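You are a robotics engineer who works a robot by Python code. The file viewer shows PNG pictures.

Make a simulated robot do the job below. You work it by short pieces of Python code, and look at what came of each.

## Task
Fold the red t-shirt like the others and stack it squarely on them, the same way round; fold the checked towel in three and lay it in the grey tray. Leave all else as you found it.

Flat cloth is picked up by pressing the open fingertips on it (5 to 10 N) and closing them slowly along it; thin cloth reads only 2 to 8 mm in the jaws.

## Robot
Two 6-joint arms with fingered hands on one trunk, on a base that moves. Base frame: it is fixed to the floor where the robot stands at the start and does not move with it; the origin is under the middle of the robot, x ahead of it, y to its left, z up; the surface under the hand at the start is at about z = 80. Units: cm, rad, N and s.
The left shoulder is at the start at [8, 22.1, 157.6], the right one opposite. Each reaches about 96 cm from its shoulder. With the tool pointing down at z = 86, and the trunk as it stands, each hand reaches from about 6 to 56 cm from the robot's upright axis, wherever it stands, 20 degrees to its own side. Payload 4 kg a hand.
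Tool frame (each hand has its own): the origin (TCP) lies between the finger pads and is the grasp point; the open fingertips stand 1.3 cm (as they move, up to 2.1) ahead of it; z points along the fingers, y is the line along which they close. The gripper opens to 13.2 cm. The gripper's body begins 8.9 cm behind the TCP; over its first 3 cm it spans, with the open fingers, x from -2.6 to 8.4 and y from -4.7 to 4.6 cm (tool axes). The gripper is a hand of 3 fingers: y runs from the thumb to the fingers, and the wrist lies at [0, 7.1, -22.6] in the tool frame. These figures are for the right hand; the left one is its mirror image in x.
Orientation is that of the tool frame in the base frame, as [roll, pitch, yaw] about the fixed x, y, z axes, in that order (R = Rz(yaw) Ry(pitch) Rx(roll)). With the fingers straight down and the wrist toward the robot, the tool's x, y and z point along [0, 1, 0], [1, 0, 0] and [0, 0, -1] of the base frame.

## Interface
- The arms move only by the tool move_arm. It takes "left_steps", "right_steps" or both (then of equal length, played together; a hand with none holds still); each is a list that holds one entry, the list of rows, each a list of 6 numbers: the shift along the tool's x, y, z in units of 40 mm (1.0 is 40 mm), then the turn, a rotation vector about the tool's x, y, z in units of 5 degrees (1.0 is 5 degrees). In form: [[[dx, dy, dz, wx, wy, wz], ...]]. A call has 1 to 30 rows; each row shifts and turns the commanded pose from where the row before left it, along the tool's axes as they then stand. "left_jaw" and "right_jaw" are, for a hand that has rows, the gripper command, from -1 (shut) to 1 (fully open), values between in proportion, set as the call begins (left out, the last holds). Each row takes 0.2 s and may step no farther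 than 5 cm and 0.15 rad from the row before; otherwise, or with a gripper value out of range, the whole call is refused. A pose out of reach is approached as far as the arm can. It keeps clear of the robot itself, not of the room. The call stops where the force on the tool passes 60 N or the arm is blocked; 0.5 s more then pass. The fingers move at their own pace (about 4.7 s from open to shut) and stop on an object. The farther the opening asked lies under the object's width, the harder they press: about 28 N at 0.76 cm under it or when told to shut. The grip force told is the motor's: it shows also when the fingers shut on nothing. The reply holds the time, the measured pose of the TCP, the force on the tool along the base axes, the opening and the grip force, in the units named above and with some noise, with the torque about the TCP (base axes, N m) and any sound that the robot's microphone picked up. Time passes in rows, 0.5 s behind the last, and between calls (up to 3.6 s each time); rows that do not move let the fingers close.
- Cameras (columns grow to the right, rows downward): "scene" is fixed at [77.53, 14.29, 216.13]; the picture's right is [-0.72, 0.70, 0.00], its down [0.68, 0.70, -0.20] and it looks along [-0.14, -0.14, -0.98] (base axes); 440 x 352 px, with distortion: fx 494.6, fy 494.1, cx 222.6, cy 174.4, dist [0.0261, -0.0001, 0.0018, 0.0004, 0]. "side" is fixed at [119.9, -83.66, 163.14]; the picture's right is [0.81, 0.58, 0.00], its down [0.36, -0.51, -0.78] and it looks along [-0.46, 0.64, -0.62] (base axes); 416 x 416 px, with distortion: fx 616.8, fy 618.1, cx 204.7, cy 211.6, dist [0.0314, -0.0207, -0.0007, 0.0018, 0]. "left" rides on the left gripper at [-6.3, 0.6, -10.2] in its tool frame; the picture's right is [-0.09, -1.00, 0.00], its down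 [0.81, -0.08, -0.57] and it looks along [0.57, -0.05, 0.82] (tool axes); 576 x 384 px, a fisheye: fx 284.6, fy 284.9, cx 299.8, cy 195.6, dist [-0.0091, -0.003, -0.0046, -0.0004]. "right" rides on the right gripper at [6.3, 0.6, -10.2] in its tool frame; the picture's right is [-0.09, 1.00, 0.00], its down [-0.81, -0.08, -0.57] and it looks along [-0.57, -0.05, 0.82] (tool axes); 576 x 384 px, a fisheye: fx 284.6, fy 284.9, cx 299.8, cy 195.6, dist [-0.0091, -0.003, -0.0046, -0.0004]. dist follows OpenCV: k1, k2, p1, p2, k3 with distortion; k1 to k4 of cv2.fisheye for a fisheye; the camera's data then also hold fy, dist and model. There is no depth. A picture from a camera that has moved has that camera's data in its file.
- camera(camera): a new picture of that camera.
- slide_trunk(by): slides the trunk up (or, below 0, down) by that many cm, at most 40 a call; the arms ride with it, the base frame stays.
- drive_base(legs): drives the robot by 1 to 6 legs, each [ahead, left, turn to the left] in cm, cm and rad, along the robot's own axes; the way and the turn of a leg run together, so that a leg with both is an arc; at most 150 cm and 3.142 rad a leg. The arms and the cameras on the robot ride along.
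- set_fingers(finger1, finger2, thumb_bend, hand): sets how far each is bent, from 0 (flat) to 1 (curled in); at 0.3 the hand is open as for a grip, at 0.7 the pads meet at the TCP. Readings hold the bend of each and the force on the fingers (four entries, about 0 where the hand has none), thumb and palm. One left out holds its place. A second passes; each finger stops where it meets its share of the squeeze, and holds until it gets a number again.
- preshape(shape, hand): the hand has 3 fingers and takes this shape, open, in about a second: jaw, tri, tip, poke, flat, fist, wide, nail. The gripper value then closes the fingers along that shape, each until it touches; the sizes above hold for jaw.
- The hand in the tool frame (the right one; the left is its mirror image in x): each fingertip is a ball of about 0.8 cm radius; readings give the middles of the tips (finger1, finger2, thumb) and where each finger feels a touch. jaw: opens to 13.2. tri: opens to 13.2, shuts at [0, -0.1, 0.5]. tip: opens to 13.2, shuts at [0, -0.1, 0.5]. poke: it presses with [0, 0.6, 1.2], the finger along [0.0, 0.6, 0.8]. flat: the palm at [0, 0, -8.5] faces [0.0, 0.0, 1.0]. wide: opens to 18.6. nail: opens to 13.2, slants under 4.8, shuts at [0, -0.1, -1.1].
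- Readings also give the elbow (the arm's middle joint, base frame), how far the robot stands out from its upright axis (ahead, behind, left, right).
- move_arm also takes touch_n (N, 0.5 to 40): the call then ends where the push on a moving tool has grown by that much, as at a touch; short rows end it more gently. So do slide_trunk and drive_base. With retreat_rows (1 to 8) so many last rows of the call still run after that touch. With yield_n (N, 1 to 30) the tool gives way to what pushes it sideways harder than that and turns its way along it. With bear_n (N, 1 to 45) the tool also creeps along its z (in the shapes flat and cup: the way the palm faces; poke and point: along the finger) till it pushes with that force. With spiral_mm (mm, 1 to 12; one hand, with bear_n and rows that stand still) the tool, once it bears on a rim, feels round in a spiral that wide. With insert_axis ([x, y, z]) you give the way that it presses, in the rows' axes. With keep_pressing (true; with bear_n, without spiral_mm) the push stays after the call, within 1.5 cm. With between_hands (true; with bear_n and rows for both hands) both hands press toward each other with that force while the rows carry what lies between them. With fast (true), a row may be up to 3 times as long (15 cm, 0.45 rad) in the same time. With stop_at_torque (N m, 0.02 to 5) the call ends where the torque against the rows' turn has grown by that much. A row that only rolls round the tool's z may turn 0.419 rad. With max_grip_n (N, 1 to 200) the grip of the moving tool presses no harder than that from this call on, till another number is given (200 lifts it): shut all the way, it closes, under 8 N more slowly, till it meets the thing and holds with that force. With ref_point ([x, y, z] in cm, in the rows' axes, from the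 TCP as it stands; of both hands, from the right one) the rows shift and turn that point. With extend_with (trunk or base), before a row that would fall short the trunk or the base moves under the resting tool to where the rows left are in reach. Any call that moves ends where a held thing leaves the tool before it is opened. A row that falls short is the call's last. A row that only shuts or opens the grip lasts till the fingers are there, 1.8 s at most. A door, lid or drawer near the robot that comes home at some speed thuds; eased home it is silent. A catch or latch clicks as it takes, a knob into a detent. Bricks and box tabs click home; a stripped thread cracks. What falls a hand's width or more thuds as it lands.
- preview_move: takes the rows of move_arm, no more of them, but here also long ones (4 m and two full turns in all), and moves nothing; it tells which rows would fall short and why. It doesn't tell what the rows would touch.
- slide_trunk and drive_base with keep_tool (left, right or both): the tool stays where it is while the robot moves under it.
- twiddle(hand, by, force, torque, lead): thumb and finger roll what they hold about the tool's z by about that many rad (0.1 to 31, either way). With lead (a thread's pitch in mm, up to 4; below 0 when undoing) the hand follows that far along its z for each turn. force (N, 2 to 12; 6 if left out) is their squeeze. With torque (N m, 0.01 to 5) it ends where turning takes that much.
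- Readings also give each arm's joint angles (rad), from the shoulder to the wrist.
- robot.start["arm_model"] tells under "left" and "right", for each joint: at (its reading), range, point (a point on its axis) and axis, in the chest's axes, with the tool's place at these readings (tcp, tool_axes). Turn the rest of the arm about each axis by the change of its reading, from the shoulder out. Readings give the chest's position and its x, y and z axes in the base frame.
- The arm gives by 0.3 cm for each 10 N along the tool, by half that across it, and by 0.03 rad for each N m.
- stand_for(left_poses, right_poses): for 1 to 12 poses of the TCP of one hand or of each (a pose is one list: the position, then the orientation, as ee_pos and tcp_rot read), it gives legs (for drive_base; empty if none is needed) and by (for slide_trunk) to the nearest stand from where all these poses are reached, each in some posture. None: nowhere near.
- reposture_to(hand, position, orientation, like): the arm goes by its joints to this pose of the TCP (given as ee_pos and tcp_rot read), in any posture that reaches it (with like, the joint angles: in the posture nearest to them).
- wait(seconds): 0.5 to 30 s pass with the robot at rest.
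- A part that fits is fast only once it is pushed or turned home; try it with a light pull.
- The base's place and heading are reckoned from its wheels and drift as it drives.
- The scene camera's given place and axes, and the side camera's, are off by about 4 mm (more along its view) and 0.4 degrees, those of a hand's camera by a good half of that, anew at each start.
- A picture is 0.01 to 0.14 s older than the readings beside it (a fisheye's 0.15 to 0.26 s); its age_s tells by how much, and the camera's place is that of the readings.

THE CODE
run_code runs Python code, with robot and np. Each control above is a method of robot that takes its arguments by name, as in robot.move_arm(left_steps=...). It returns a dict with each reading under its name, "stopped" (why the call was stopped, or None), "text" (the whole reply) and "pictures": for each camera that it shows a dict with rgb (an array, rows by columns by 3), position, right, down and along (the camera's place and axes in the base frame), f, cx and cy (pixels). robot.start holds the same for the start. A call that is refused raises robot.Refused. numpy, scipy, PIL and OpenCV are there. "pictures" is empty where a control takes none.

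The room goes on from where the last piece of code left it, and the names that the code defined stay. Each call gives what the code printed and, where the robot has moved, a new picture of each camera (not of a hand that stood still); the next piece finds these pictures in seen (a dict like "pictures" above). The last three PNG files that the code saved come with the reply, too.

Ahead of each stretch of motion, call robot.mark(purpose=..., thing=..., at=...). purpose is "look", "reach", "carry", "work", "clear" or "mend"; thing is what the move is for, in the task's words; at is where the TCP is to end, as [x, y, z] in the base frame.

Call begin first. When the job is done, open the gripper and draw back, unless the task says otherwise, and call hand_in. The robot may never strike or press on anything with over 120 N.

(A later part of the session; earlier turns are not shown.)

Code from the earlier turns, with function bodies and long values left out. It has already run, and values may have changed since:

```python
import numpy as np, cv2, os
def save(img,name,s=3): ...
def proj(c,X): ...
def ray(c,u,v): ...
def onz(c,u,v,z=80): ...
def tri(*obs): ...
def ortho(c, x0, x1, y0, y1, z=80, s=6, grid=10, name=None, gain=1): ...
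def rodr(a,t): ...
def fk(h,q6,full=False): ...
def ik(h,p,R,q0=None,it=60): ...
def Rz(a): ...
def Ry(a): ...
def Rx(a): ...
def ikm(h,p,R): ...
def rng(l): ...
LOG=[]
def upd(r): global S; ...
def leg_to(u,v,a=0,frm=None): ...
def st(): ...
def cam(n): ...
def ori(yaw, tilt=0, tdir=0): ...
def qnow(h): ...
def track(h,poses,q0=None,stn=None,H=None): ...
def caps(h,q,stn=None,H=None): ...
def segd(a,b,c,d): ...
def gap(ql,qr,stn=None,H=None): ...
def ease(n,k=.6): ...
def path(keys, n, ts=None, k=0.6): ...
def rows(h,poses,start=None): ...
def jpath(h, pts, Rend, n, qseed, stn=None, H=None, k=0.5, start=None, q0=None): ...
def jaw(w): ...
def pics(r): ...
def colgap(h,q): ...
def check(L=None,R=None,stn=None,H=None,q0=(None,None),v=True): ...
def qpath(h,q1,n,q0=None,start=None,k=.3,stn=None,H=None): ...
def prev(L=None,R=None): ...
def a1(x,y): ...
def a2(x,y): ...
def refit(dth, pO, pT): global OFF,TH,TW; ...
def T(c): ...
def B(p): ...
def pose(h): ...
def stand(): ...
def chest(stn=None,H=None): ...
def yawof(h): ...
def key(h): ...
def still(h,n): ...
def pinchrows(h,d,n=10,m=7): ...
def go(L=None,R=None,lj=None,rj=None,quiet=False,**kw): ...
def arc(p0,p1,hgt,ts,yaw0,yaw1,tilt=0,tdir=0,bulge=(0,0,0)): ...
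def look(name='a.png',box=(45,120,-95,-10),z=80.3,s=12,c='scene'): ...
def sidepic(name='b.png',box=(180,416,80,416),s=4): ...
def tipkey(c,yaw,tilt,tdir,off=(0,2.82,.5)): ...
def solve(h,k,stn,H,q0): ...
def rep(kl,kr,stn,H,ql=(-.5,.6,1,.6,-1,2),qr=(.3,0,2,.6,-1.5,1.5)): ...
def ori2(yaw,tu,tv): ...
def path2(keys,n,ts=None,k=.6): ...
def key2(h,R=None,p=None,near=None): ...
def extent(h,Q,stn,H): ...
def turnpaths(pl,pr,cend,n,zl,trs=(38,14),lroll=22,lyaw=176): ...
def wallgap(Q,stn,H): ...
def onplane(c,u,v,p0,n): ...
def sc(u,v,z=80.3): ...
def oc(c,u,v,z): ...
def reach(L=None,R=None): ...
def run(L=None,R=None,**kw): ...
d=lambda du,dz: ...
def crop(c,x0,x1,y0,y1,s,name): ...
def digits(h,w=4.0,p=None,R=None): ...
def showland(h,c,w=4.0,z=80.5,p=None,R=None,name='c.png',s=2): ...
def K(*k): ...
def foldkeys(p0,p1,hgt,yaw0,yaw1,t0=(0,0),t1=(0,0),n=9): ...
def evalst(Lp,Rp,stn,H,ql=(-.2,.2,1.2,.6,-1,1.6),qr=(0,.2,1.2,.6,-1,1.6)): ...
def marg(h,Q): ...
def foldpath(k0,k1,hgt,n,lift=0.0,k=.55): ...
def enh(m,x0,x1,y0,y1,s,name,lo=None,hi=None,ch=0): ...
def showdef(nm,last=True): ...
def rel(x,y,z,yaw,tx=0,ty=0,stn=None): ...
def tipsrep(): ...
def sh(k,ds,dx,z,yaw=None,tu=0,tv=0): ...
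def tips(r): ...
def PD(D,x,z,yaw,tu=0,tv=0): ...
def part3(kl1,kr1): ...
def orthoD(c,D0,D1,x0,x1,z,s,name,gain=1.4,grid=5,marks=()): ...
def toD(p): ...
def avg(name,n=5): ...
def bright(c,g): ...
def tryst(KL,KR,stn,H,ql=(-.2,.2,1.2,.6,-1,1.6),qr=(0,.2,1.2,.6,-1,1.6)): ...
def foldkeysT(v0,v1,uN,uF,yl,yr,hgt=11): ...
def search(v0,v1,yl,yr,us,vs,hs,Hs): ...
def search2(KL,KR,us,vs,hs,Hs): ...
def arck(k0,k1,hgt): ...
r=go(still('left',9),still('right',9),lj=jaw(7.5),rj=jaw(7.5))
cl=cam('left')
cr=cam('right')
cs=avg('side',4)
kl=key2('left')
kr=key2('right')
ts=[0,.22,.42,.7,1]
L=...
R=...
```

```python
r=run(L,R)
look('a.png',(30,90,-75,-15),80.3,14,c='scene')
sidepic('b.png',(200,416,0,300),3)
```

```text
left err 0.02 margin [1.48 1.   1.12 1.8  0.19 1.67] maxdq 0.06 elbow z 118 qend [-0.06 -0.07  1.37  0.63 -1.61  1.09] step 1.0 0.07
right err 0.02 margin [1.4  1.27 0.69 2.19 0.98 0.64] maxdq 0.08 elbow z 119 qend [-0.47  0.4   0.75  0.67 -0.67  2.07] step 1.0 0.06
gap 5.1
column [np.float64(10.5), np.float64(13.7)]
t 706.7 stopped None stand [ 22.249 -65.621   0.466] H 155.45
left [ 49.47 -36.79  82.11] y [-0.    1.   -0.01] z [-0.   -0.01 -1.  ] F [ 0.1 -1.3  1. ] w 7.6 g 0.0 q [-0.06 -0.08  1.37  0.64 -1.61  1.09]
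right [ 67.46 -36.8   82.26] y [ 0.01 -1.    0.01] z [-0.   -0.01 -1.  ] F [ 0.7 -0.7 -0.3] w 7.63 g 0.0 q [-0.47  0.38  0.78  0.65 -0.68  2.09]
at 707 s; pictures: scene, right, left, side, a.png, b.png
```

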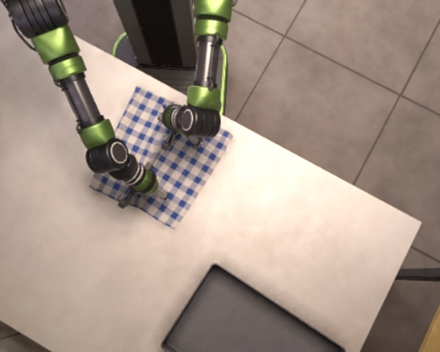

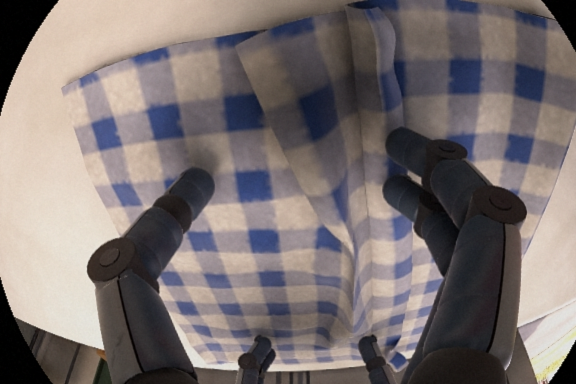

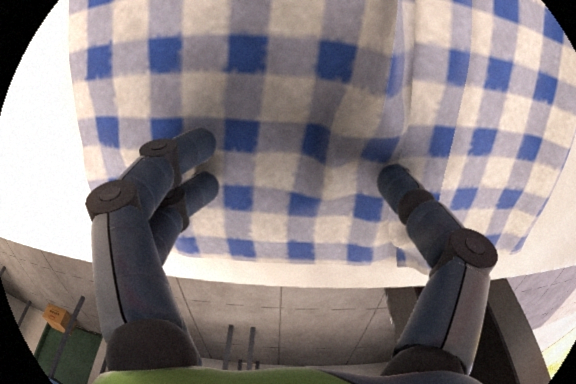

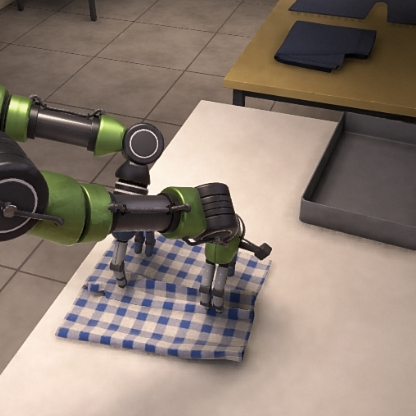

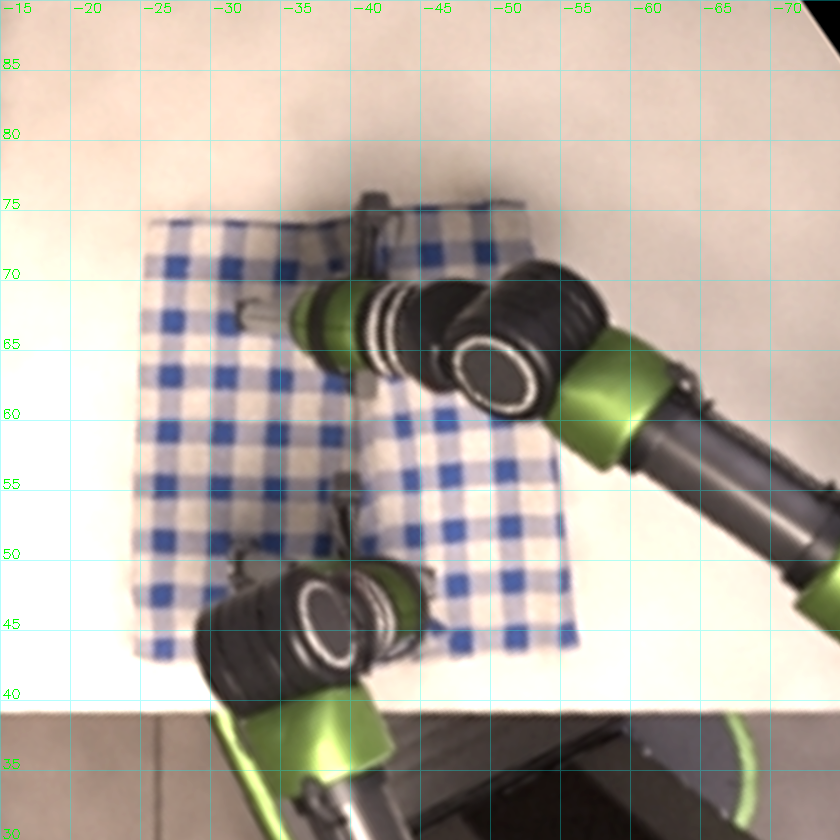

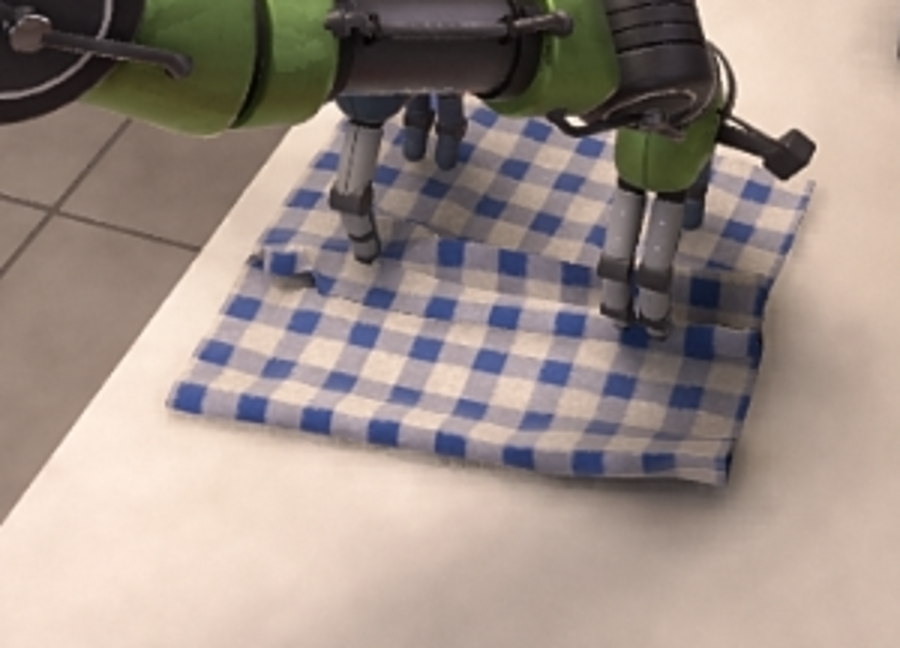

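```python
robot.mark(purpose='mend',thing='checked towel',at=B([67.5,-39.5,81.6]))
def spreadrows(h,dv,n):
    # TCP shifts by dv along v at the digits' own pace (0.28 cm a row), so that one digit stands still
    p,R=pose(h); return [(p+np.array([0,np.sign(dv)*min(abs(dv),.28*(i+1)),0]),R) for i in range(n)]
r=go(still('left',5),still('right',5),bear_n=4)
print(tips(r), r['left_finger forces'], r['right_finger forces'])
r=go(spreadrows('left',-1.0,6),spreadrows('right',-1.3,6),lj=jaw(9.6),rj=jaw(10.2),bear_n=4)
print(tips(r), r['left_finger forces'], r['right_finger forces'])
look('a.png',(30,90,-75,-15),80.3,14,c='scene')
sidepic('b.png',(200,416,0,300),3)
```

```text
t 708.4 stopped None stand [ 22.249 -65.621   0.466] H 155.46
left [ 49.47 -36.8   81.85] y [-0.    1.   -0.01] z [-0.   -0.01 -1.  ] F [ 0.1 -0.6  1. ] w 7.6 g 0.0 q [-0.06 -0.08  1.36  0.63 -1.6   1.08]
right [ 67.45 -36.79  81.65] y [ 0.   -1.    0.01] z [-0.   -0.01 -1.  ] F [-0.3 -0.2  3.5] w 7.66 g 0.0 q [-0.47  0.4   0.72  0.68 -0.66  2.06]
{'left': ([[-1.2, 4.6, 0.49], [1.23, 4.62, 0.44], [0.0, -4.63, 0.51]], 0.0), 'right': ([[1.17, 4.65, 0.55], [-1.17, 4.55, 0.53], [0.0, -4.66, 0.37]], 0.0)}
None [0.1, 0.0, 0.1, 0.1, 0.0, 0.1] [0.1, 0.0, 0.1, 0.0, 0.0, 0.0]
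t 710.5 stopped None stand [ 22.249 -65.621   0.466] H 155.46
left [ 49.45 -37.83  81.54] y [-0.    1.   -0.01] z [-0.   -0.01 -1.  ] F [-0.4 -0.9  1.4] w 9.75 g 0.1 q [-0.09 -0.08  1.35  0.64 -1.58  1.1 ]
right [ 67.47 -38.12  81.57] y [ 0.01 -1.    0.01] z [-0.   -0.01 -1.  ] F [ 0.6 -1.   6.3] w 6.79 g 1.7 q [-0.45  0.36  0.78  0.66 -0.69  2.07]
{'left': ([[-1.26, 5.43, 0.53], [1.22, 5.57, 0.52], [0.09, -5.62, 0.45]], 0.1), 'right': ([[1.21, 4.49, 0.52], [-1.11, 4.44, 0.56], [-0.05, -4.07, 0.48]], 1.7)}
None [0.0, 0.0, 0.0, 0.0, 0.0, 0.0] [0.0, 0.0, 0.0, 0.1, 0.0, 0.1]
at 710 s; pictures: scene, right, left, side, a.png, b.png
```

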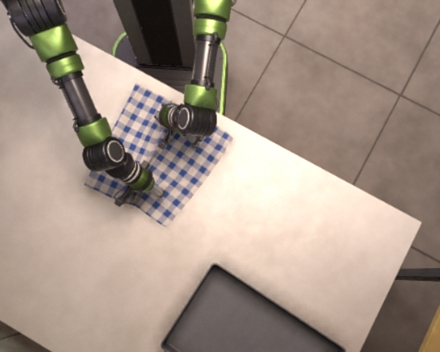

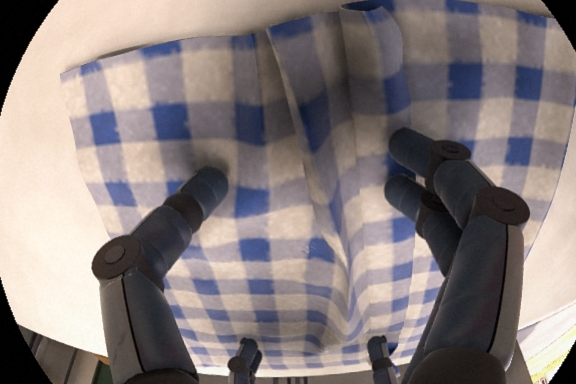

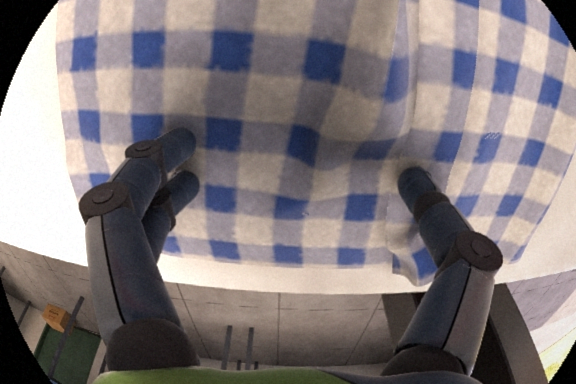

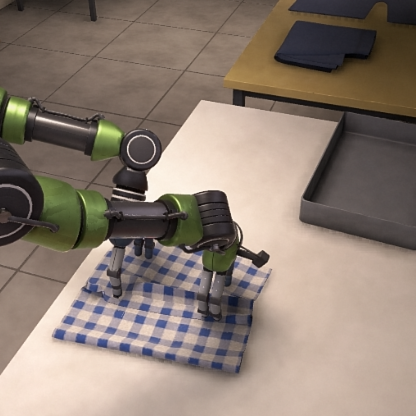

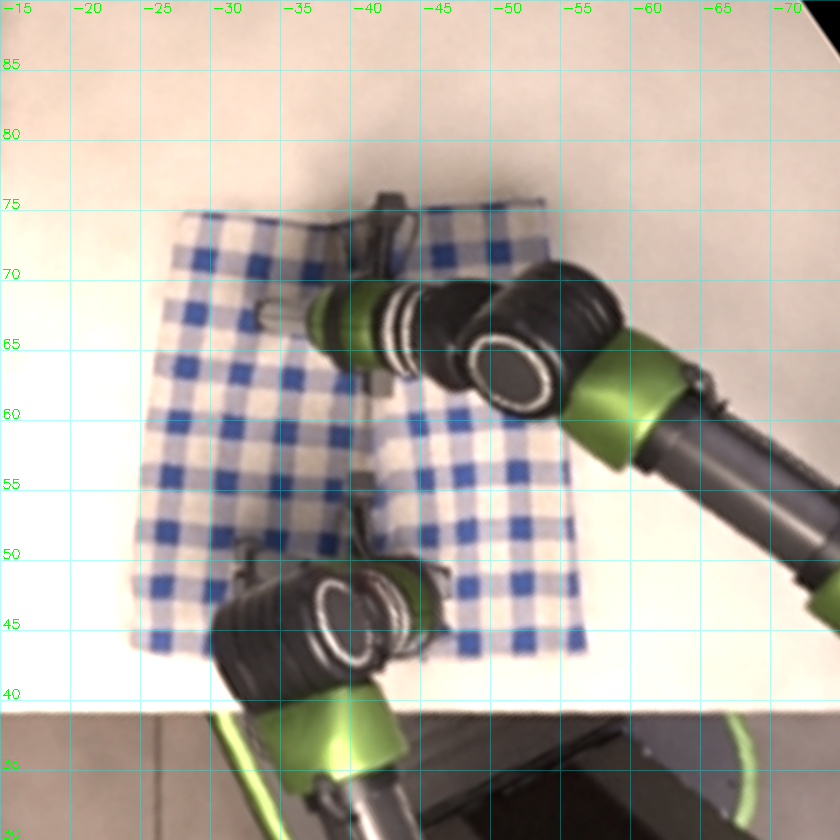

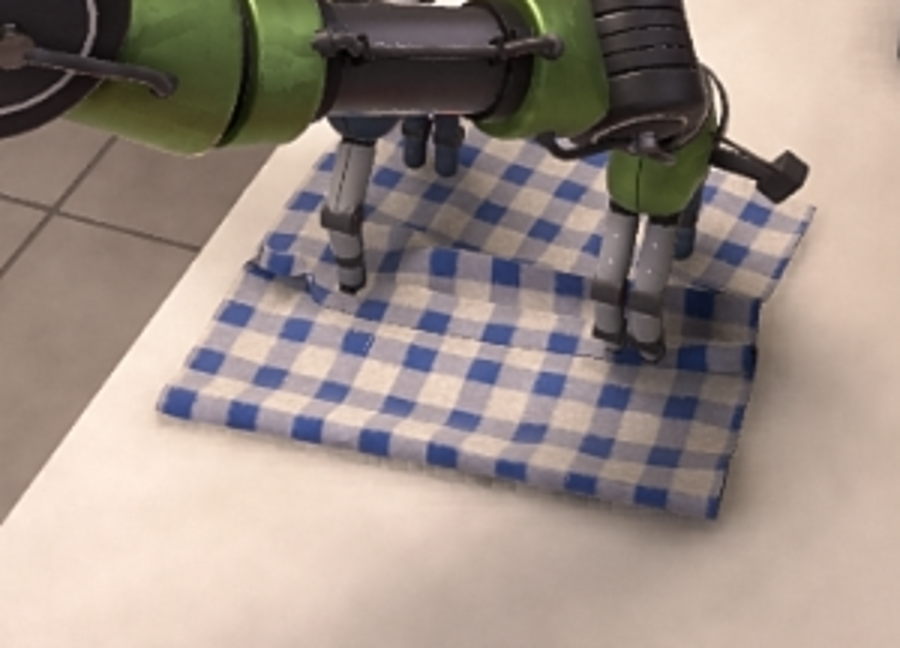

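```python
cl=cam('left');cr=cam('right')
ortho(cr,40,78,-60,-22,z=81.0,s=24,grid=2,name='a.png',gain=1.3)
ortho(cl,40,62,-60,-22,z=81.0,s=24,grid=2,name='b.png',gain=1.0)
ortho(avg('side',3),40,78,-60,-22,z=81.0,s=24,grid=2,name='c.png',gain=1.2)
```

```text
at 710 s; pictures: a.png, b.png, c.png
```

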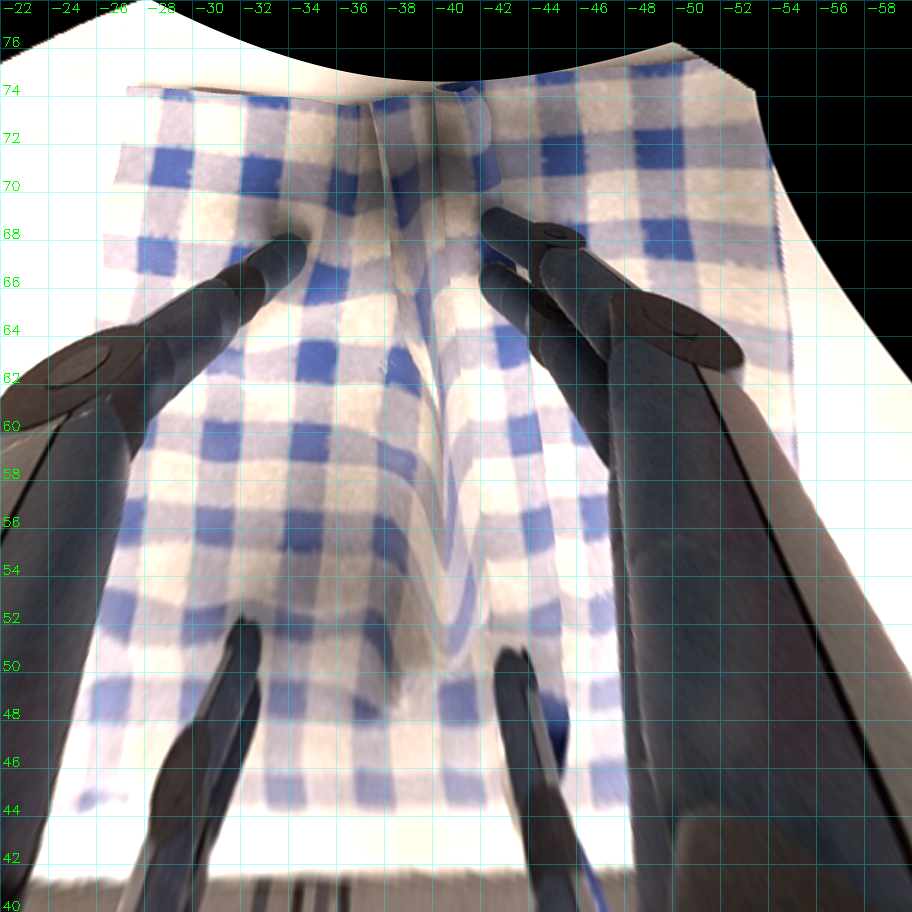

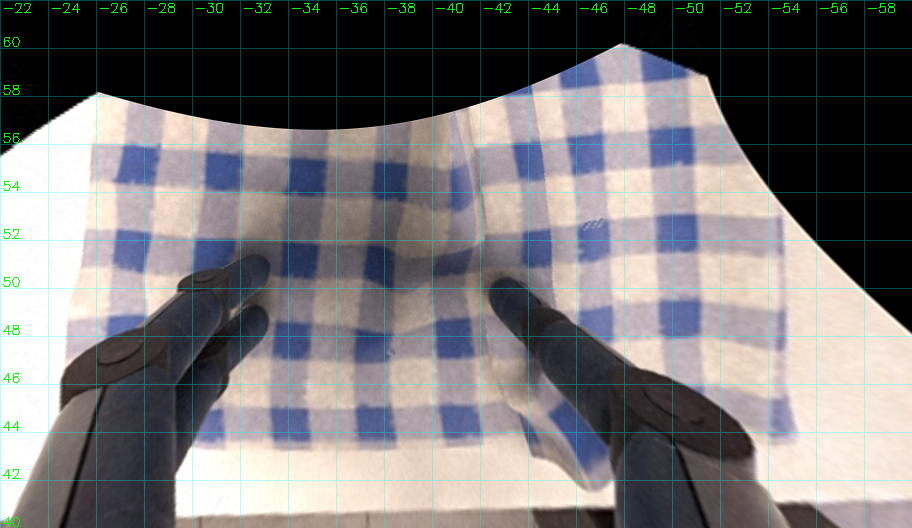

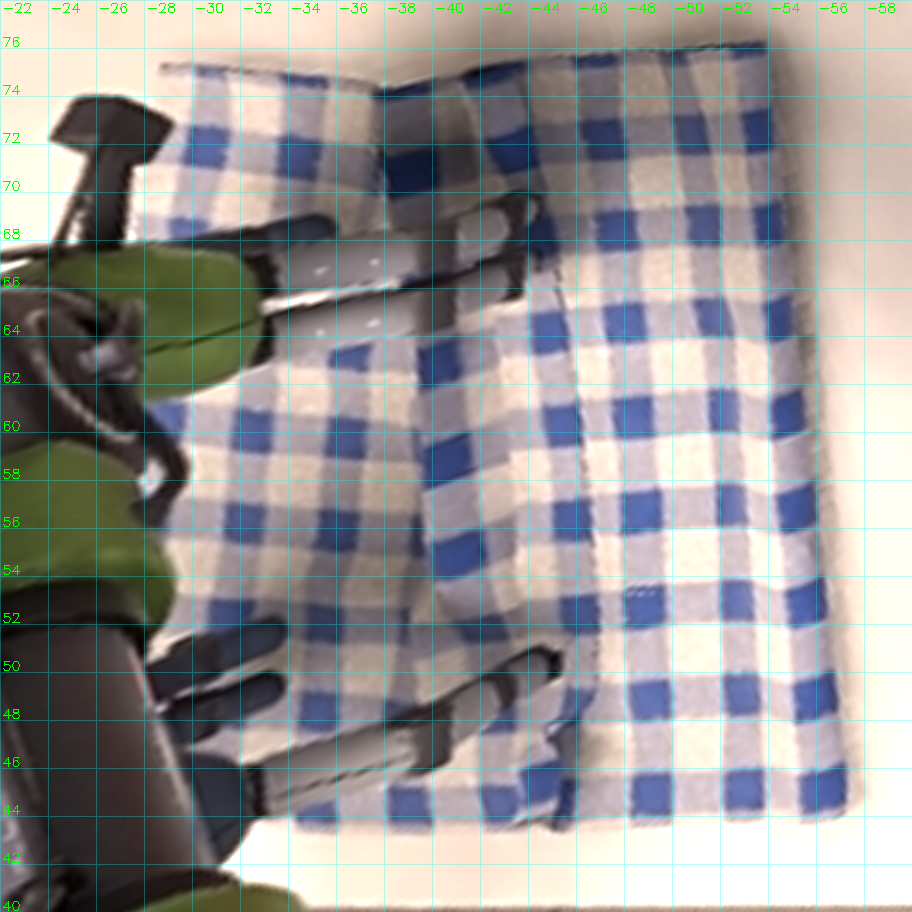

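```python
kl=key2('left');kr=key2('right')
robot.mark(purpose='mend',thing='checked towel',at=B([60,-55.7,82.2]))
L=path2([kl,[49.7,-37.85,83.8,90,0,-1],[52,-37.9,85,90,0,-2],[58.8,-38.15,84.6,90,0,-3],[60,-38.1,82.05,90,0,-3]],18,ts=[0,.2,.42,.78,1],k=.45)
R=path2([kr,[67.3,-39.0,84.0,-90,0,1],[65,-46,85.3,-90,0,4],[60.6,-55.0,84.2,-90,0,8],[60,-55.9,82.3,-90,0,8]],18,ts=[0,.18,.42,.78,1],k=.45)
print(np.round(digits('left',9.7,*L[-1]),2),np.round(digits('right',6.8,*R[-1]),2))
check(L,R)
```

```text
[[ 58.8  -32.43  81.25]
 [ 61.2  -32.43  81.25]
 [ 60.   -43.81  81.95]] [[ 61.2  -60.04  81.21]
 [ 58.8  -60.04  81.21]
 [ 60.   -51.64  82.5 ]]
left err 0.02 margin [1.71 1.07 0.95 2.15 0.35 1.83] maxdq 0.06 elbow z 118 qend [-0.16  0.23  0.98  0.71 -1.5   1.11] step 1.6 0.006
right err 0.02 margin [1.42 0.92 0.76 1.99 1.1  0.88] maxdq 0.11 elbow z 118 qend [-0.19 -0.23  1.48  0.88 -0.87  1.77] step 2.5 0.018
gap 4.6
column [np.float64(11.8), np.float64(8.6)]
at 710 s; pictures: none, as the robot has not moved
```

```python
R=path2([kr,[67.3,-39.0,84.0,-90,0,0],[65,-46,85.3,-90,0,-1],[60.6,-55.0,84.2,-90,0,-3],[60,-55.9,82.3,-90,0,-3.5]],18,ts=[0,.18,.42,.78,1],k=.45)
print(np.round(digits('right',6.8,*R[-1]),2))
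r=run(L,R,rj=jaw(6.8))
print(tips(r))
look('a.png',(30,90,-75,-15),80.3,14,c='scene')
sidepic('b.png',(200,416,0,300),3)
```

```text
[[ 61.2  -60.17  82.06]
 [ 58.8  -60.17  82.06]
 [ 60.   -51.68  81.64]]
left err 0.02 margin [1.71 1.07 0.95 2.15 0.35 1.83] maxdq 0.06 elbow z 118 qend [-0.16  0.23  0.98  0.71 -1.5   1.11] step 1.6 0.006
right err 0.02 margin [1.42 0.98 0.76 2.21 1.05 0.82] maxdq 0.1 elbow z 118 qend [-0.31 -0.17  1.47  0.57 -0.91  2.09] step 2.5 0.008
gap 4.3
column [np.float64(11.8), np.float64(10.1)]
t 715.3 stopped None stand [ 22.249 -65.621   0.466] H 155.45
left [ 60.04 -38.14  82.12] y [-0.    1.   -0.05] z [ 0.   -0.05 -1.  ] F [ 0.1 -0.4  1.2] w 9.48 g 0.1 q [-0.17  0.21  1.02  0.71 -1.51  1.12]
right [ 59.98 -55.86  81.98] y [-0.   -1.    0.05] z [-0.   -0.05 -1.  ] F [ 0.4 -0.4 -0.1] w 6.81 g 0.0 q [-0.31 -0.18  1.48  0.58 -0.9   2.08]
{'left': ([[-1.26, 5.43, 0.53], [1.22, 5.57, 0.52], [-0.06, -5.77, 0.38]], 0.1), 'right': ([[1.16, 4.37, 0.5], [-1.11, 4.21, 0.47], [-0.02, -4.29, 0.41]], 0.0)}
None
at 715 s; pictures: scene, right, left, side, a.png, b.png
```

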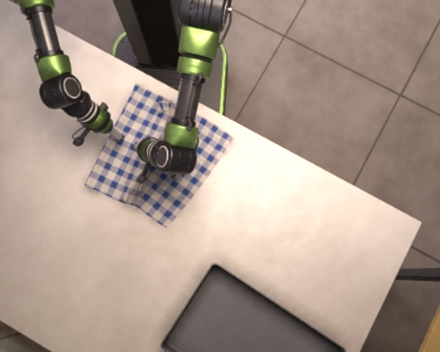

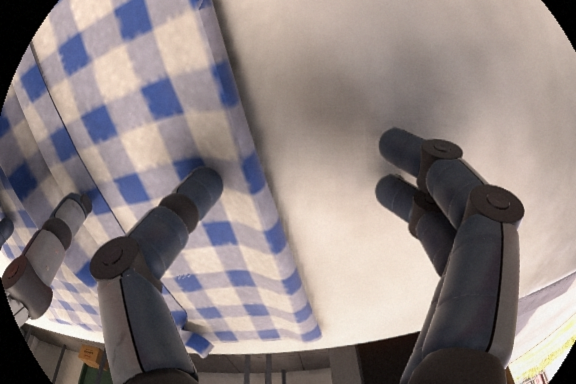

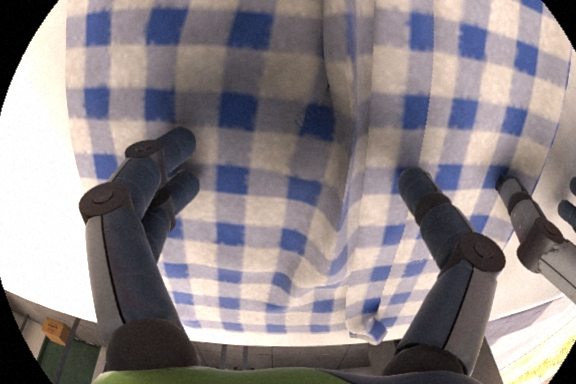

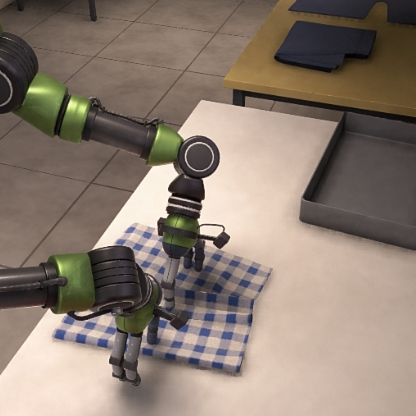

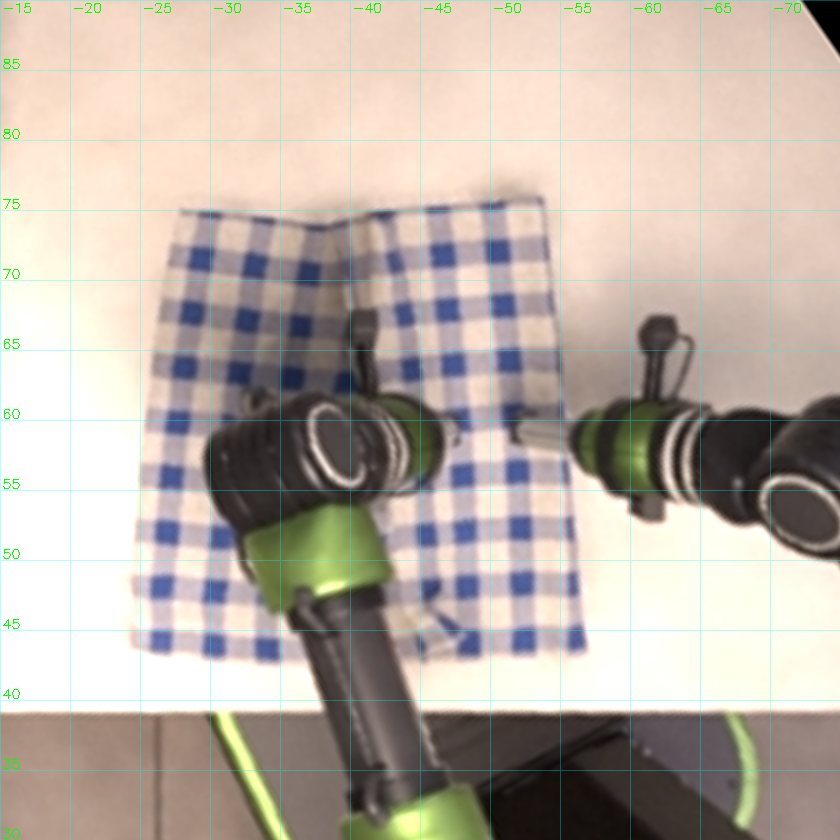

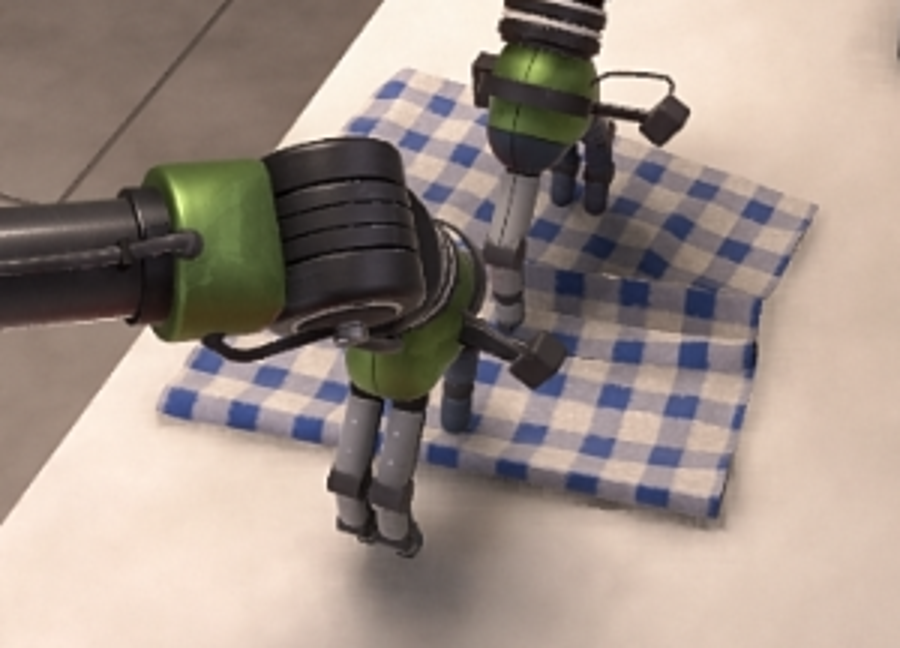

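```python
r=go(still('left',5),still('right',5),bear_n=4)
kr=key2('right')
R=path2([kr,[kr[0],kr[1]-3.8,*kr[2:]]],10,k=.4)
r=go(None,R,bear_n=3)
print(tips(r))
look('a.png',(30,90,-75,-15),80.3,14,c='scene')
sidepic('b.png',(200,416,0,300),3)
c=cam('left'); save(c['rgb'],'c.png',2)
```

```text
t 716.6 stopped None stand [ 22.249 -65.621   0.466] H 155.46
left [ 60.06 -38.16  81.82] y [-0.    1.   -0.05] z [ 0.   -0.05 -1.  ] F [-0.  -0.6  0.7] w 9.48 g 0.0 q [-0.17  0.21  1.    0.71 -1.5   1.11]
right [ 59.98 -55.83  81.65] y [ 0.   -1.    0.05] z [ 0.   -0.05 -1.  ] F [ 0.1 -0.9  3.7] w 6.76 g 0.1 q [-0.31 -0.18  1.46  0.59 -0.88  2.06]
t 719.2 stopped None stand [ 22.249 -65.621   0.466] H 155.45
left [ 60.04 -38.16  81.81] y [-0.    1.   -0.05] z [ 0.   -0.05 -1.  ] F [ 0.1 -0.6  0.9] w 9.48 g 0.0 q [-0.17  0.21  1.    0.71 -1.5   1.11]
right [ 59.97 -59.58  81.62] y [-0.   -1.    0.04] z [ 0.   -0.04 -1.  ] F [-0.   1.6  4. ] w 6.94 g 0.1 q [-0.2  -0.24  1.52  0.63 -0.93  1.95]
{'left': ([[-1.26, 5.43, 0.53], [1.22, 5.57, 0.52], [-0.06, -5.77, 0.38]], 0.0), 'right': ([[1.16, 4.37, 0.5], [-1.11, 4.21, 0.47], [-0.01, -4.36, 0.29]], 0.1)}
None
at 719 s; pictures: scene, right, left, side, a.png, b.png, c.png
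```

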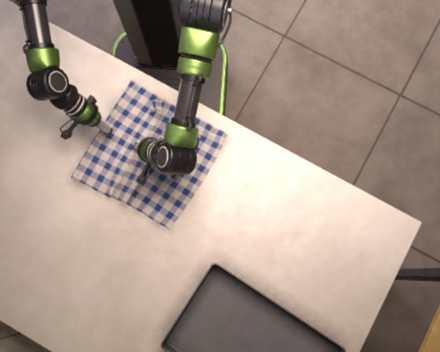

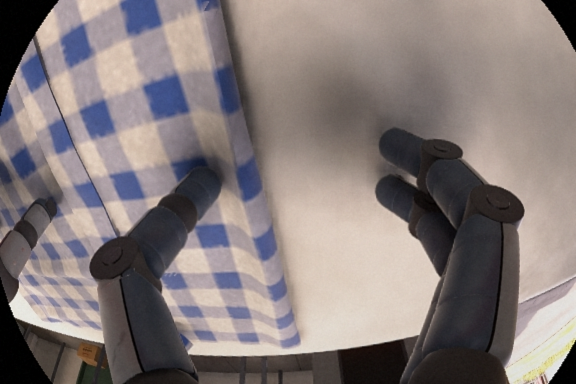

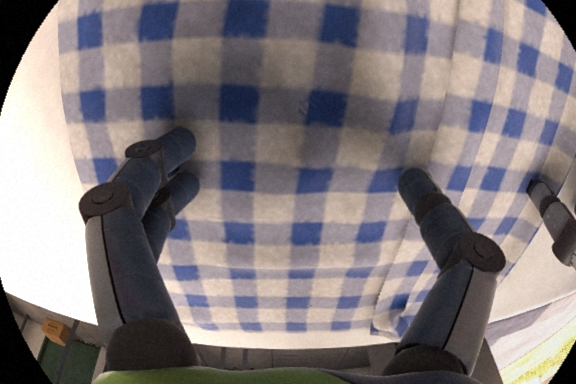

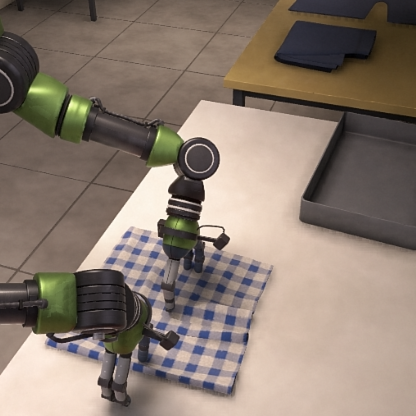

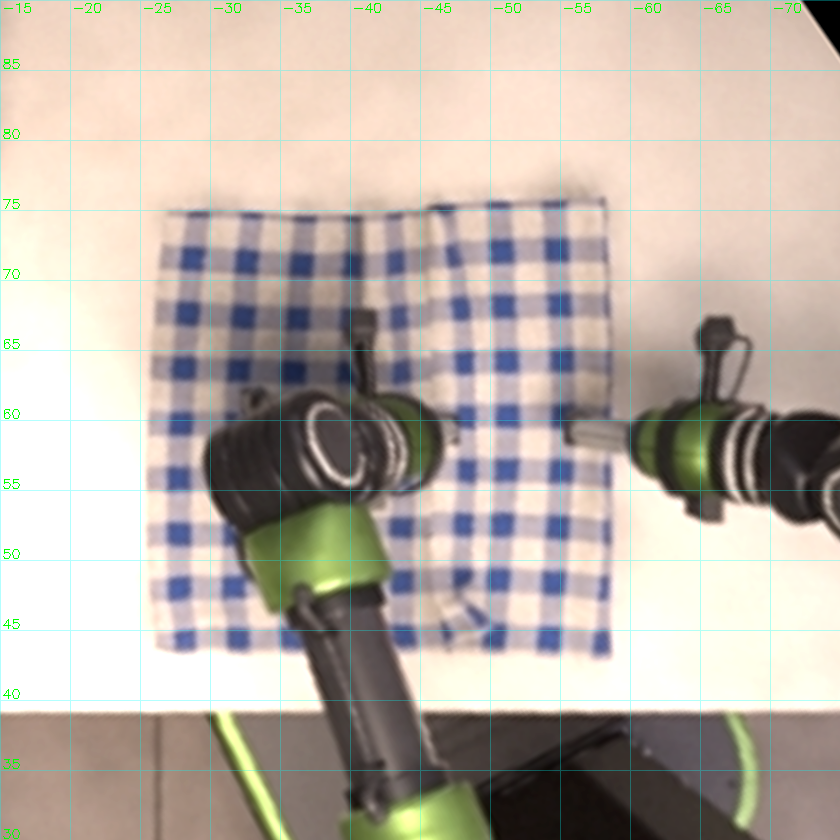

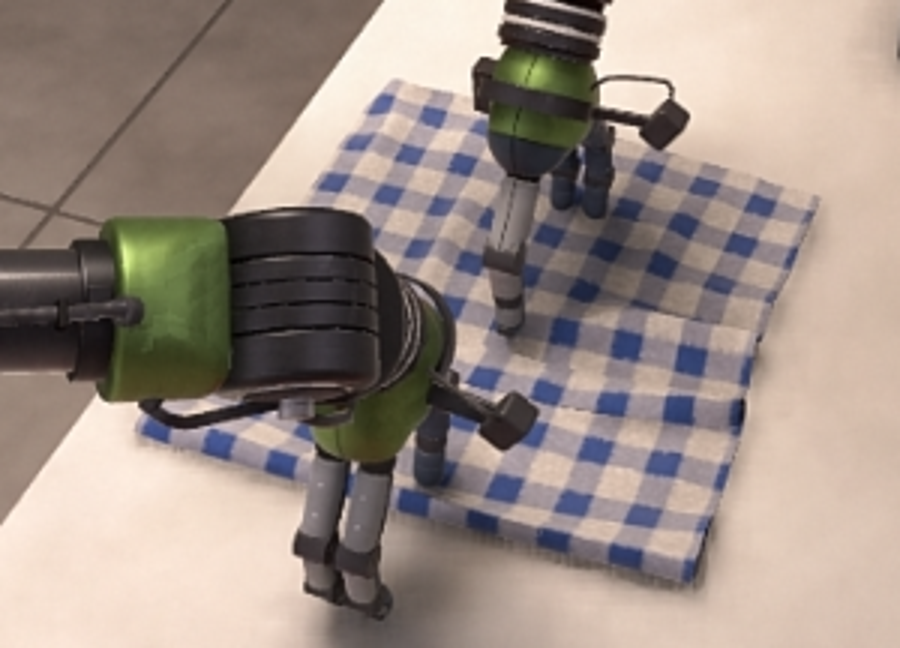

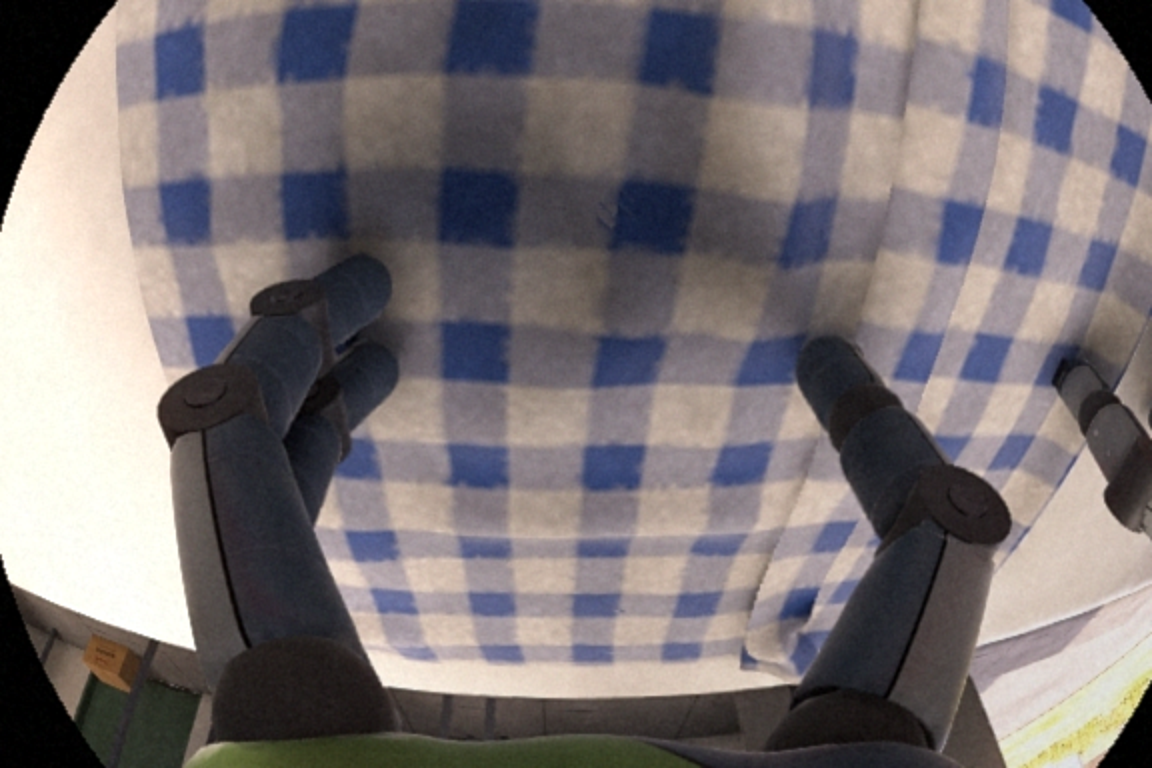

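```python
kl=key2('left')
def tcp_for_thumb(u,v,zb,tv,w=9.48):
    # TCP key of the left hand (yaw 90) that puts the bottom of the thumb tip at zb
    R=ori2(90,0,tv); o=R@np.array([-.06,-5.77,.38])
    return [u-o[0],v-o[1],zb+.8-o[2],90,0,tv]
k1=tcp_for_thumb(59.2,-44.5,82.2,0); k2=tcp_for_thumb(57.2,-49.3,82.0,3); k3=tcp_for_thumb(56.7,-50.3,80.45,4)
L=path2([kl,k1,k2,k3],12,ts=[0,.3,.68,1],k=.45)
print(k3)
r=run(L,None)
kl=key2('left')
L=path2([kl,tcp_for_thumb(56.7,-48,80.35,4),tcp_for_thumb(56.7,-41.5,80.35,4)],14,ts=[0,.25,1],k=.4)
r=run(L,None,touch_n=6)
look('a.png',(30,90,-75,-15),80.3,14,c='scene')
sidepic('b.png',(200,416,0,300),3)
c=cam('left'); save(c['rgb'],'c.png',2)
```

```text
[np.float64(56.64), np.float64(-44.57056289002358), np.float64(82.03156919260233), 90, 0, 4]
left err 0.02 margin [1.5  1.2  0.97 2.16 0.48 1.67] maxdq 0.05 elbow z 118 qend [-0.37  0.06  1.23  0.64 -1.4   1.32] step 1.8 0.016
gap 4.9
column [np.float64(12.8)]
t 723.0 stopped None stand [ 22.249 -65.621   0.466] H 155.45
left [ 56.65 -44.5   82.06] y [0.   1.   0.06] z [ 0.    0.06 -1.  ] F [-0.1 -0.4  1.2] w 9.48 g 0.0 q [-0.37  0.04  1.25  0.64 -1.4   1.32]
right [ 59.95 -59.65  81.58] y [-0.   -1.    0.05] z [-0.   -0.05 -1.  ] F [-0.1  0.3  2.7] w 6.8 g 0.1 q [-0.2  -0.24  1.52  0.63 -0.93  1.95]
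left err 0.01 margin [1.51 1.21 1.12 2.22 0.5  1.69] maxdq 0.02 elbow z 118 qend [-0.15  0.11  1.16  0.59 -1.51  1.14] step 0.8 0.002
gap 5.5
column [np.float64(12.9)]
t 727.1 stopped None stand [ 22.249 -65.621   0.466] H 155.45
left [ 56.65 -35.77  81.99] y [0.   1.   0.07] z [ 0.    0.07 -1.  ] F [ 0.6 -3.   1.8] w 9.67 g 0.0 q [-0.15  0.1   1.18  0.6  -1.52  1.14]
right [ 59.94 -59.65  81.6 ] y [-0.   -1.    0.05] z [-0.   -0.05 -1.  ] F [-0.   1.   3.5] w 6.88 g 0.2 q [-0.21 -0.24  1.52  0.63 -0.93  1.95]
at 727 s; pictures: scene, left, side, a.png, b.png, c.png
```

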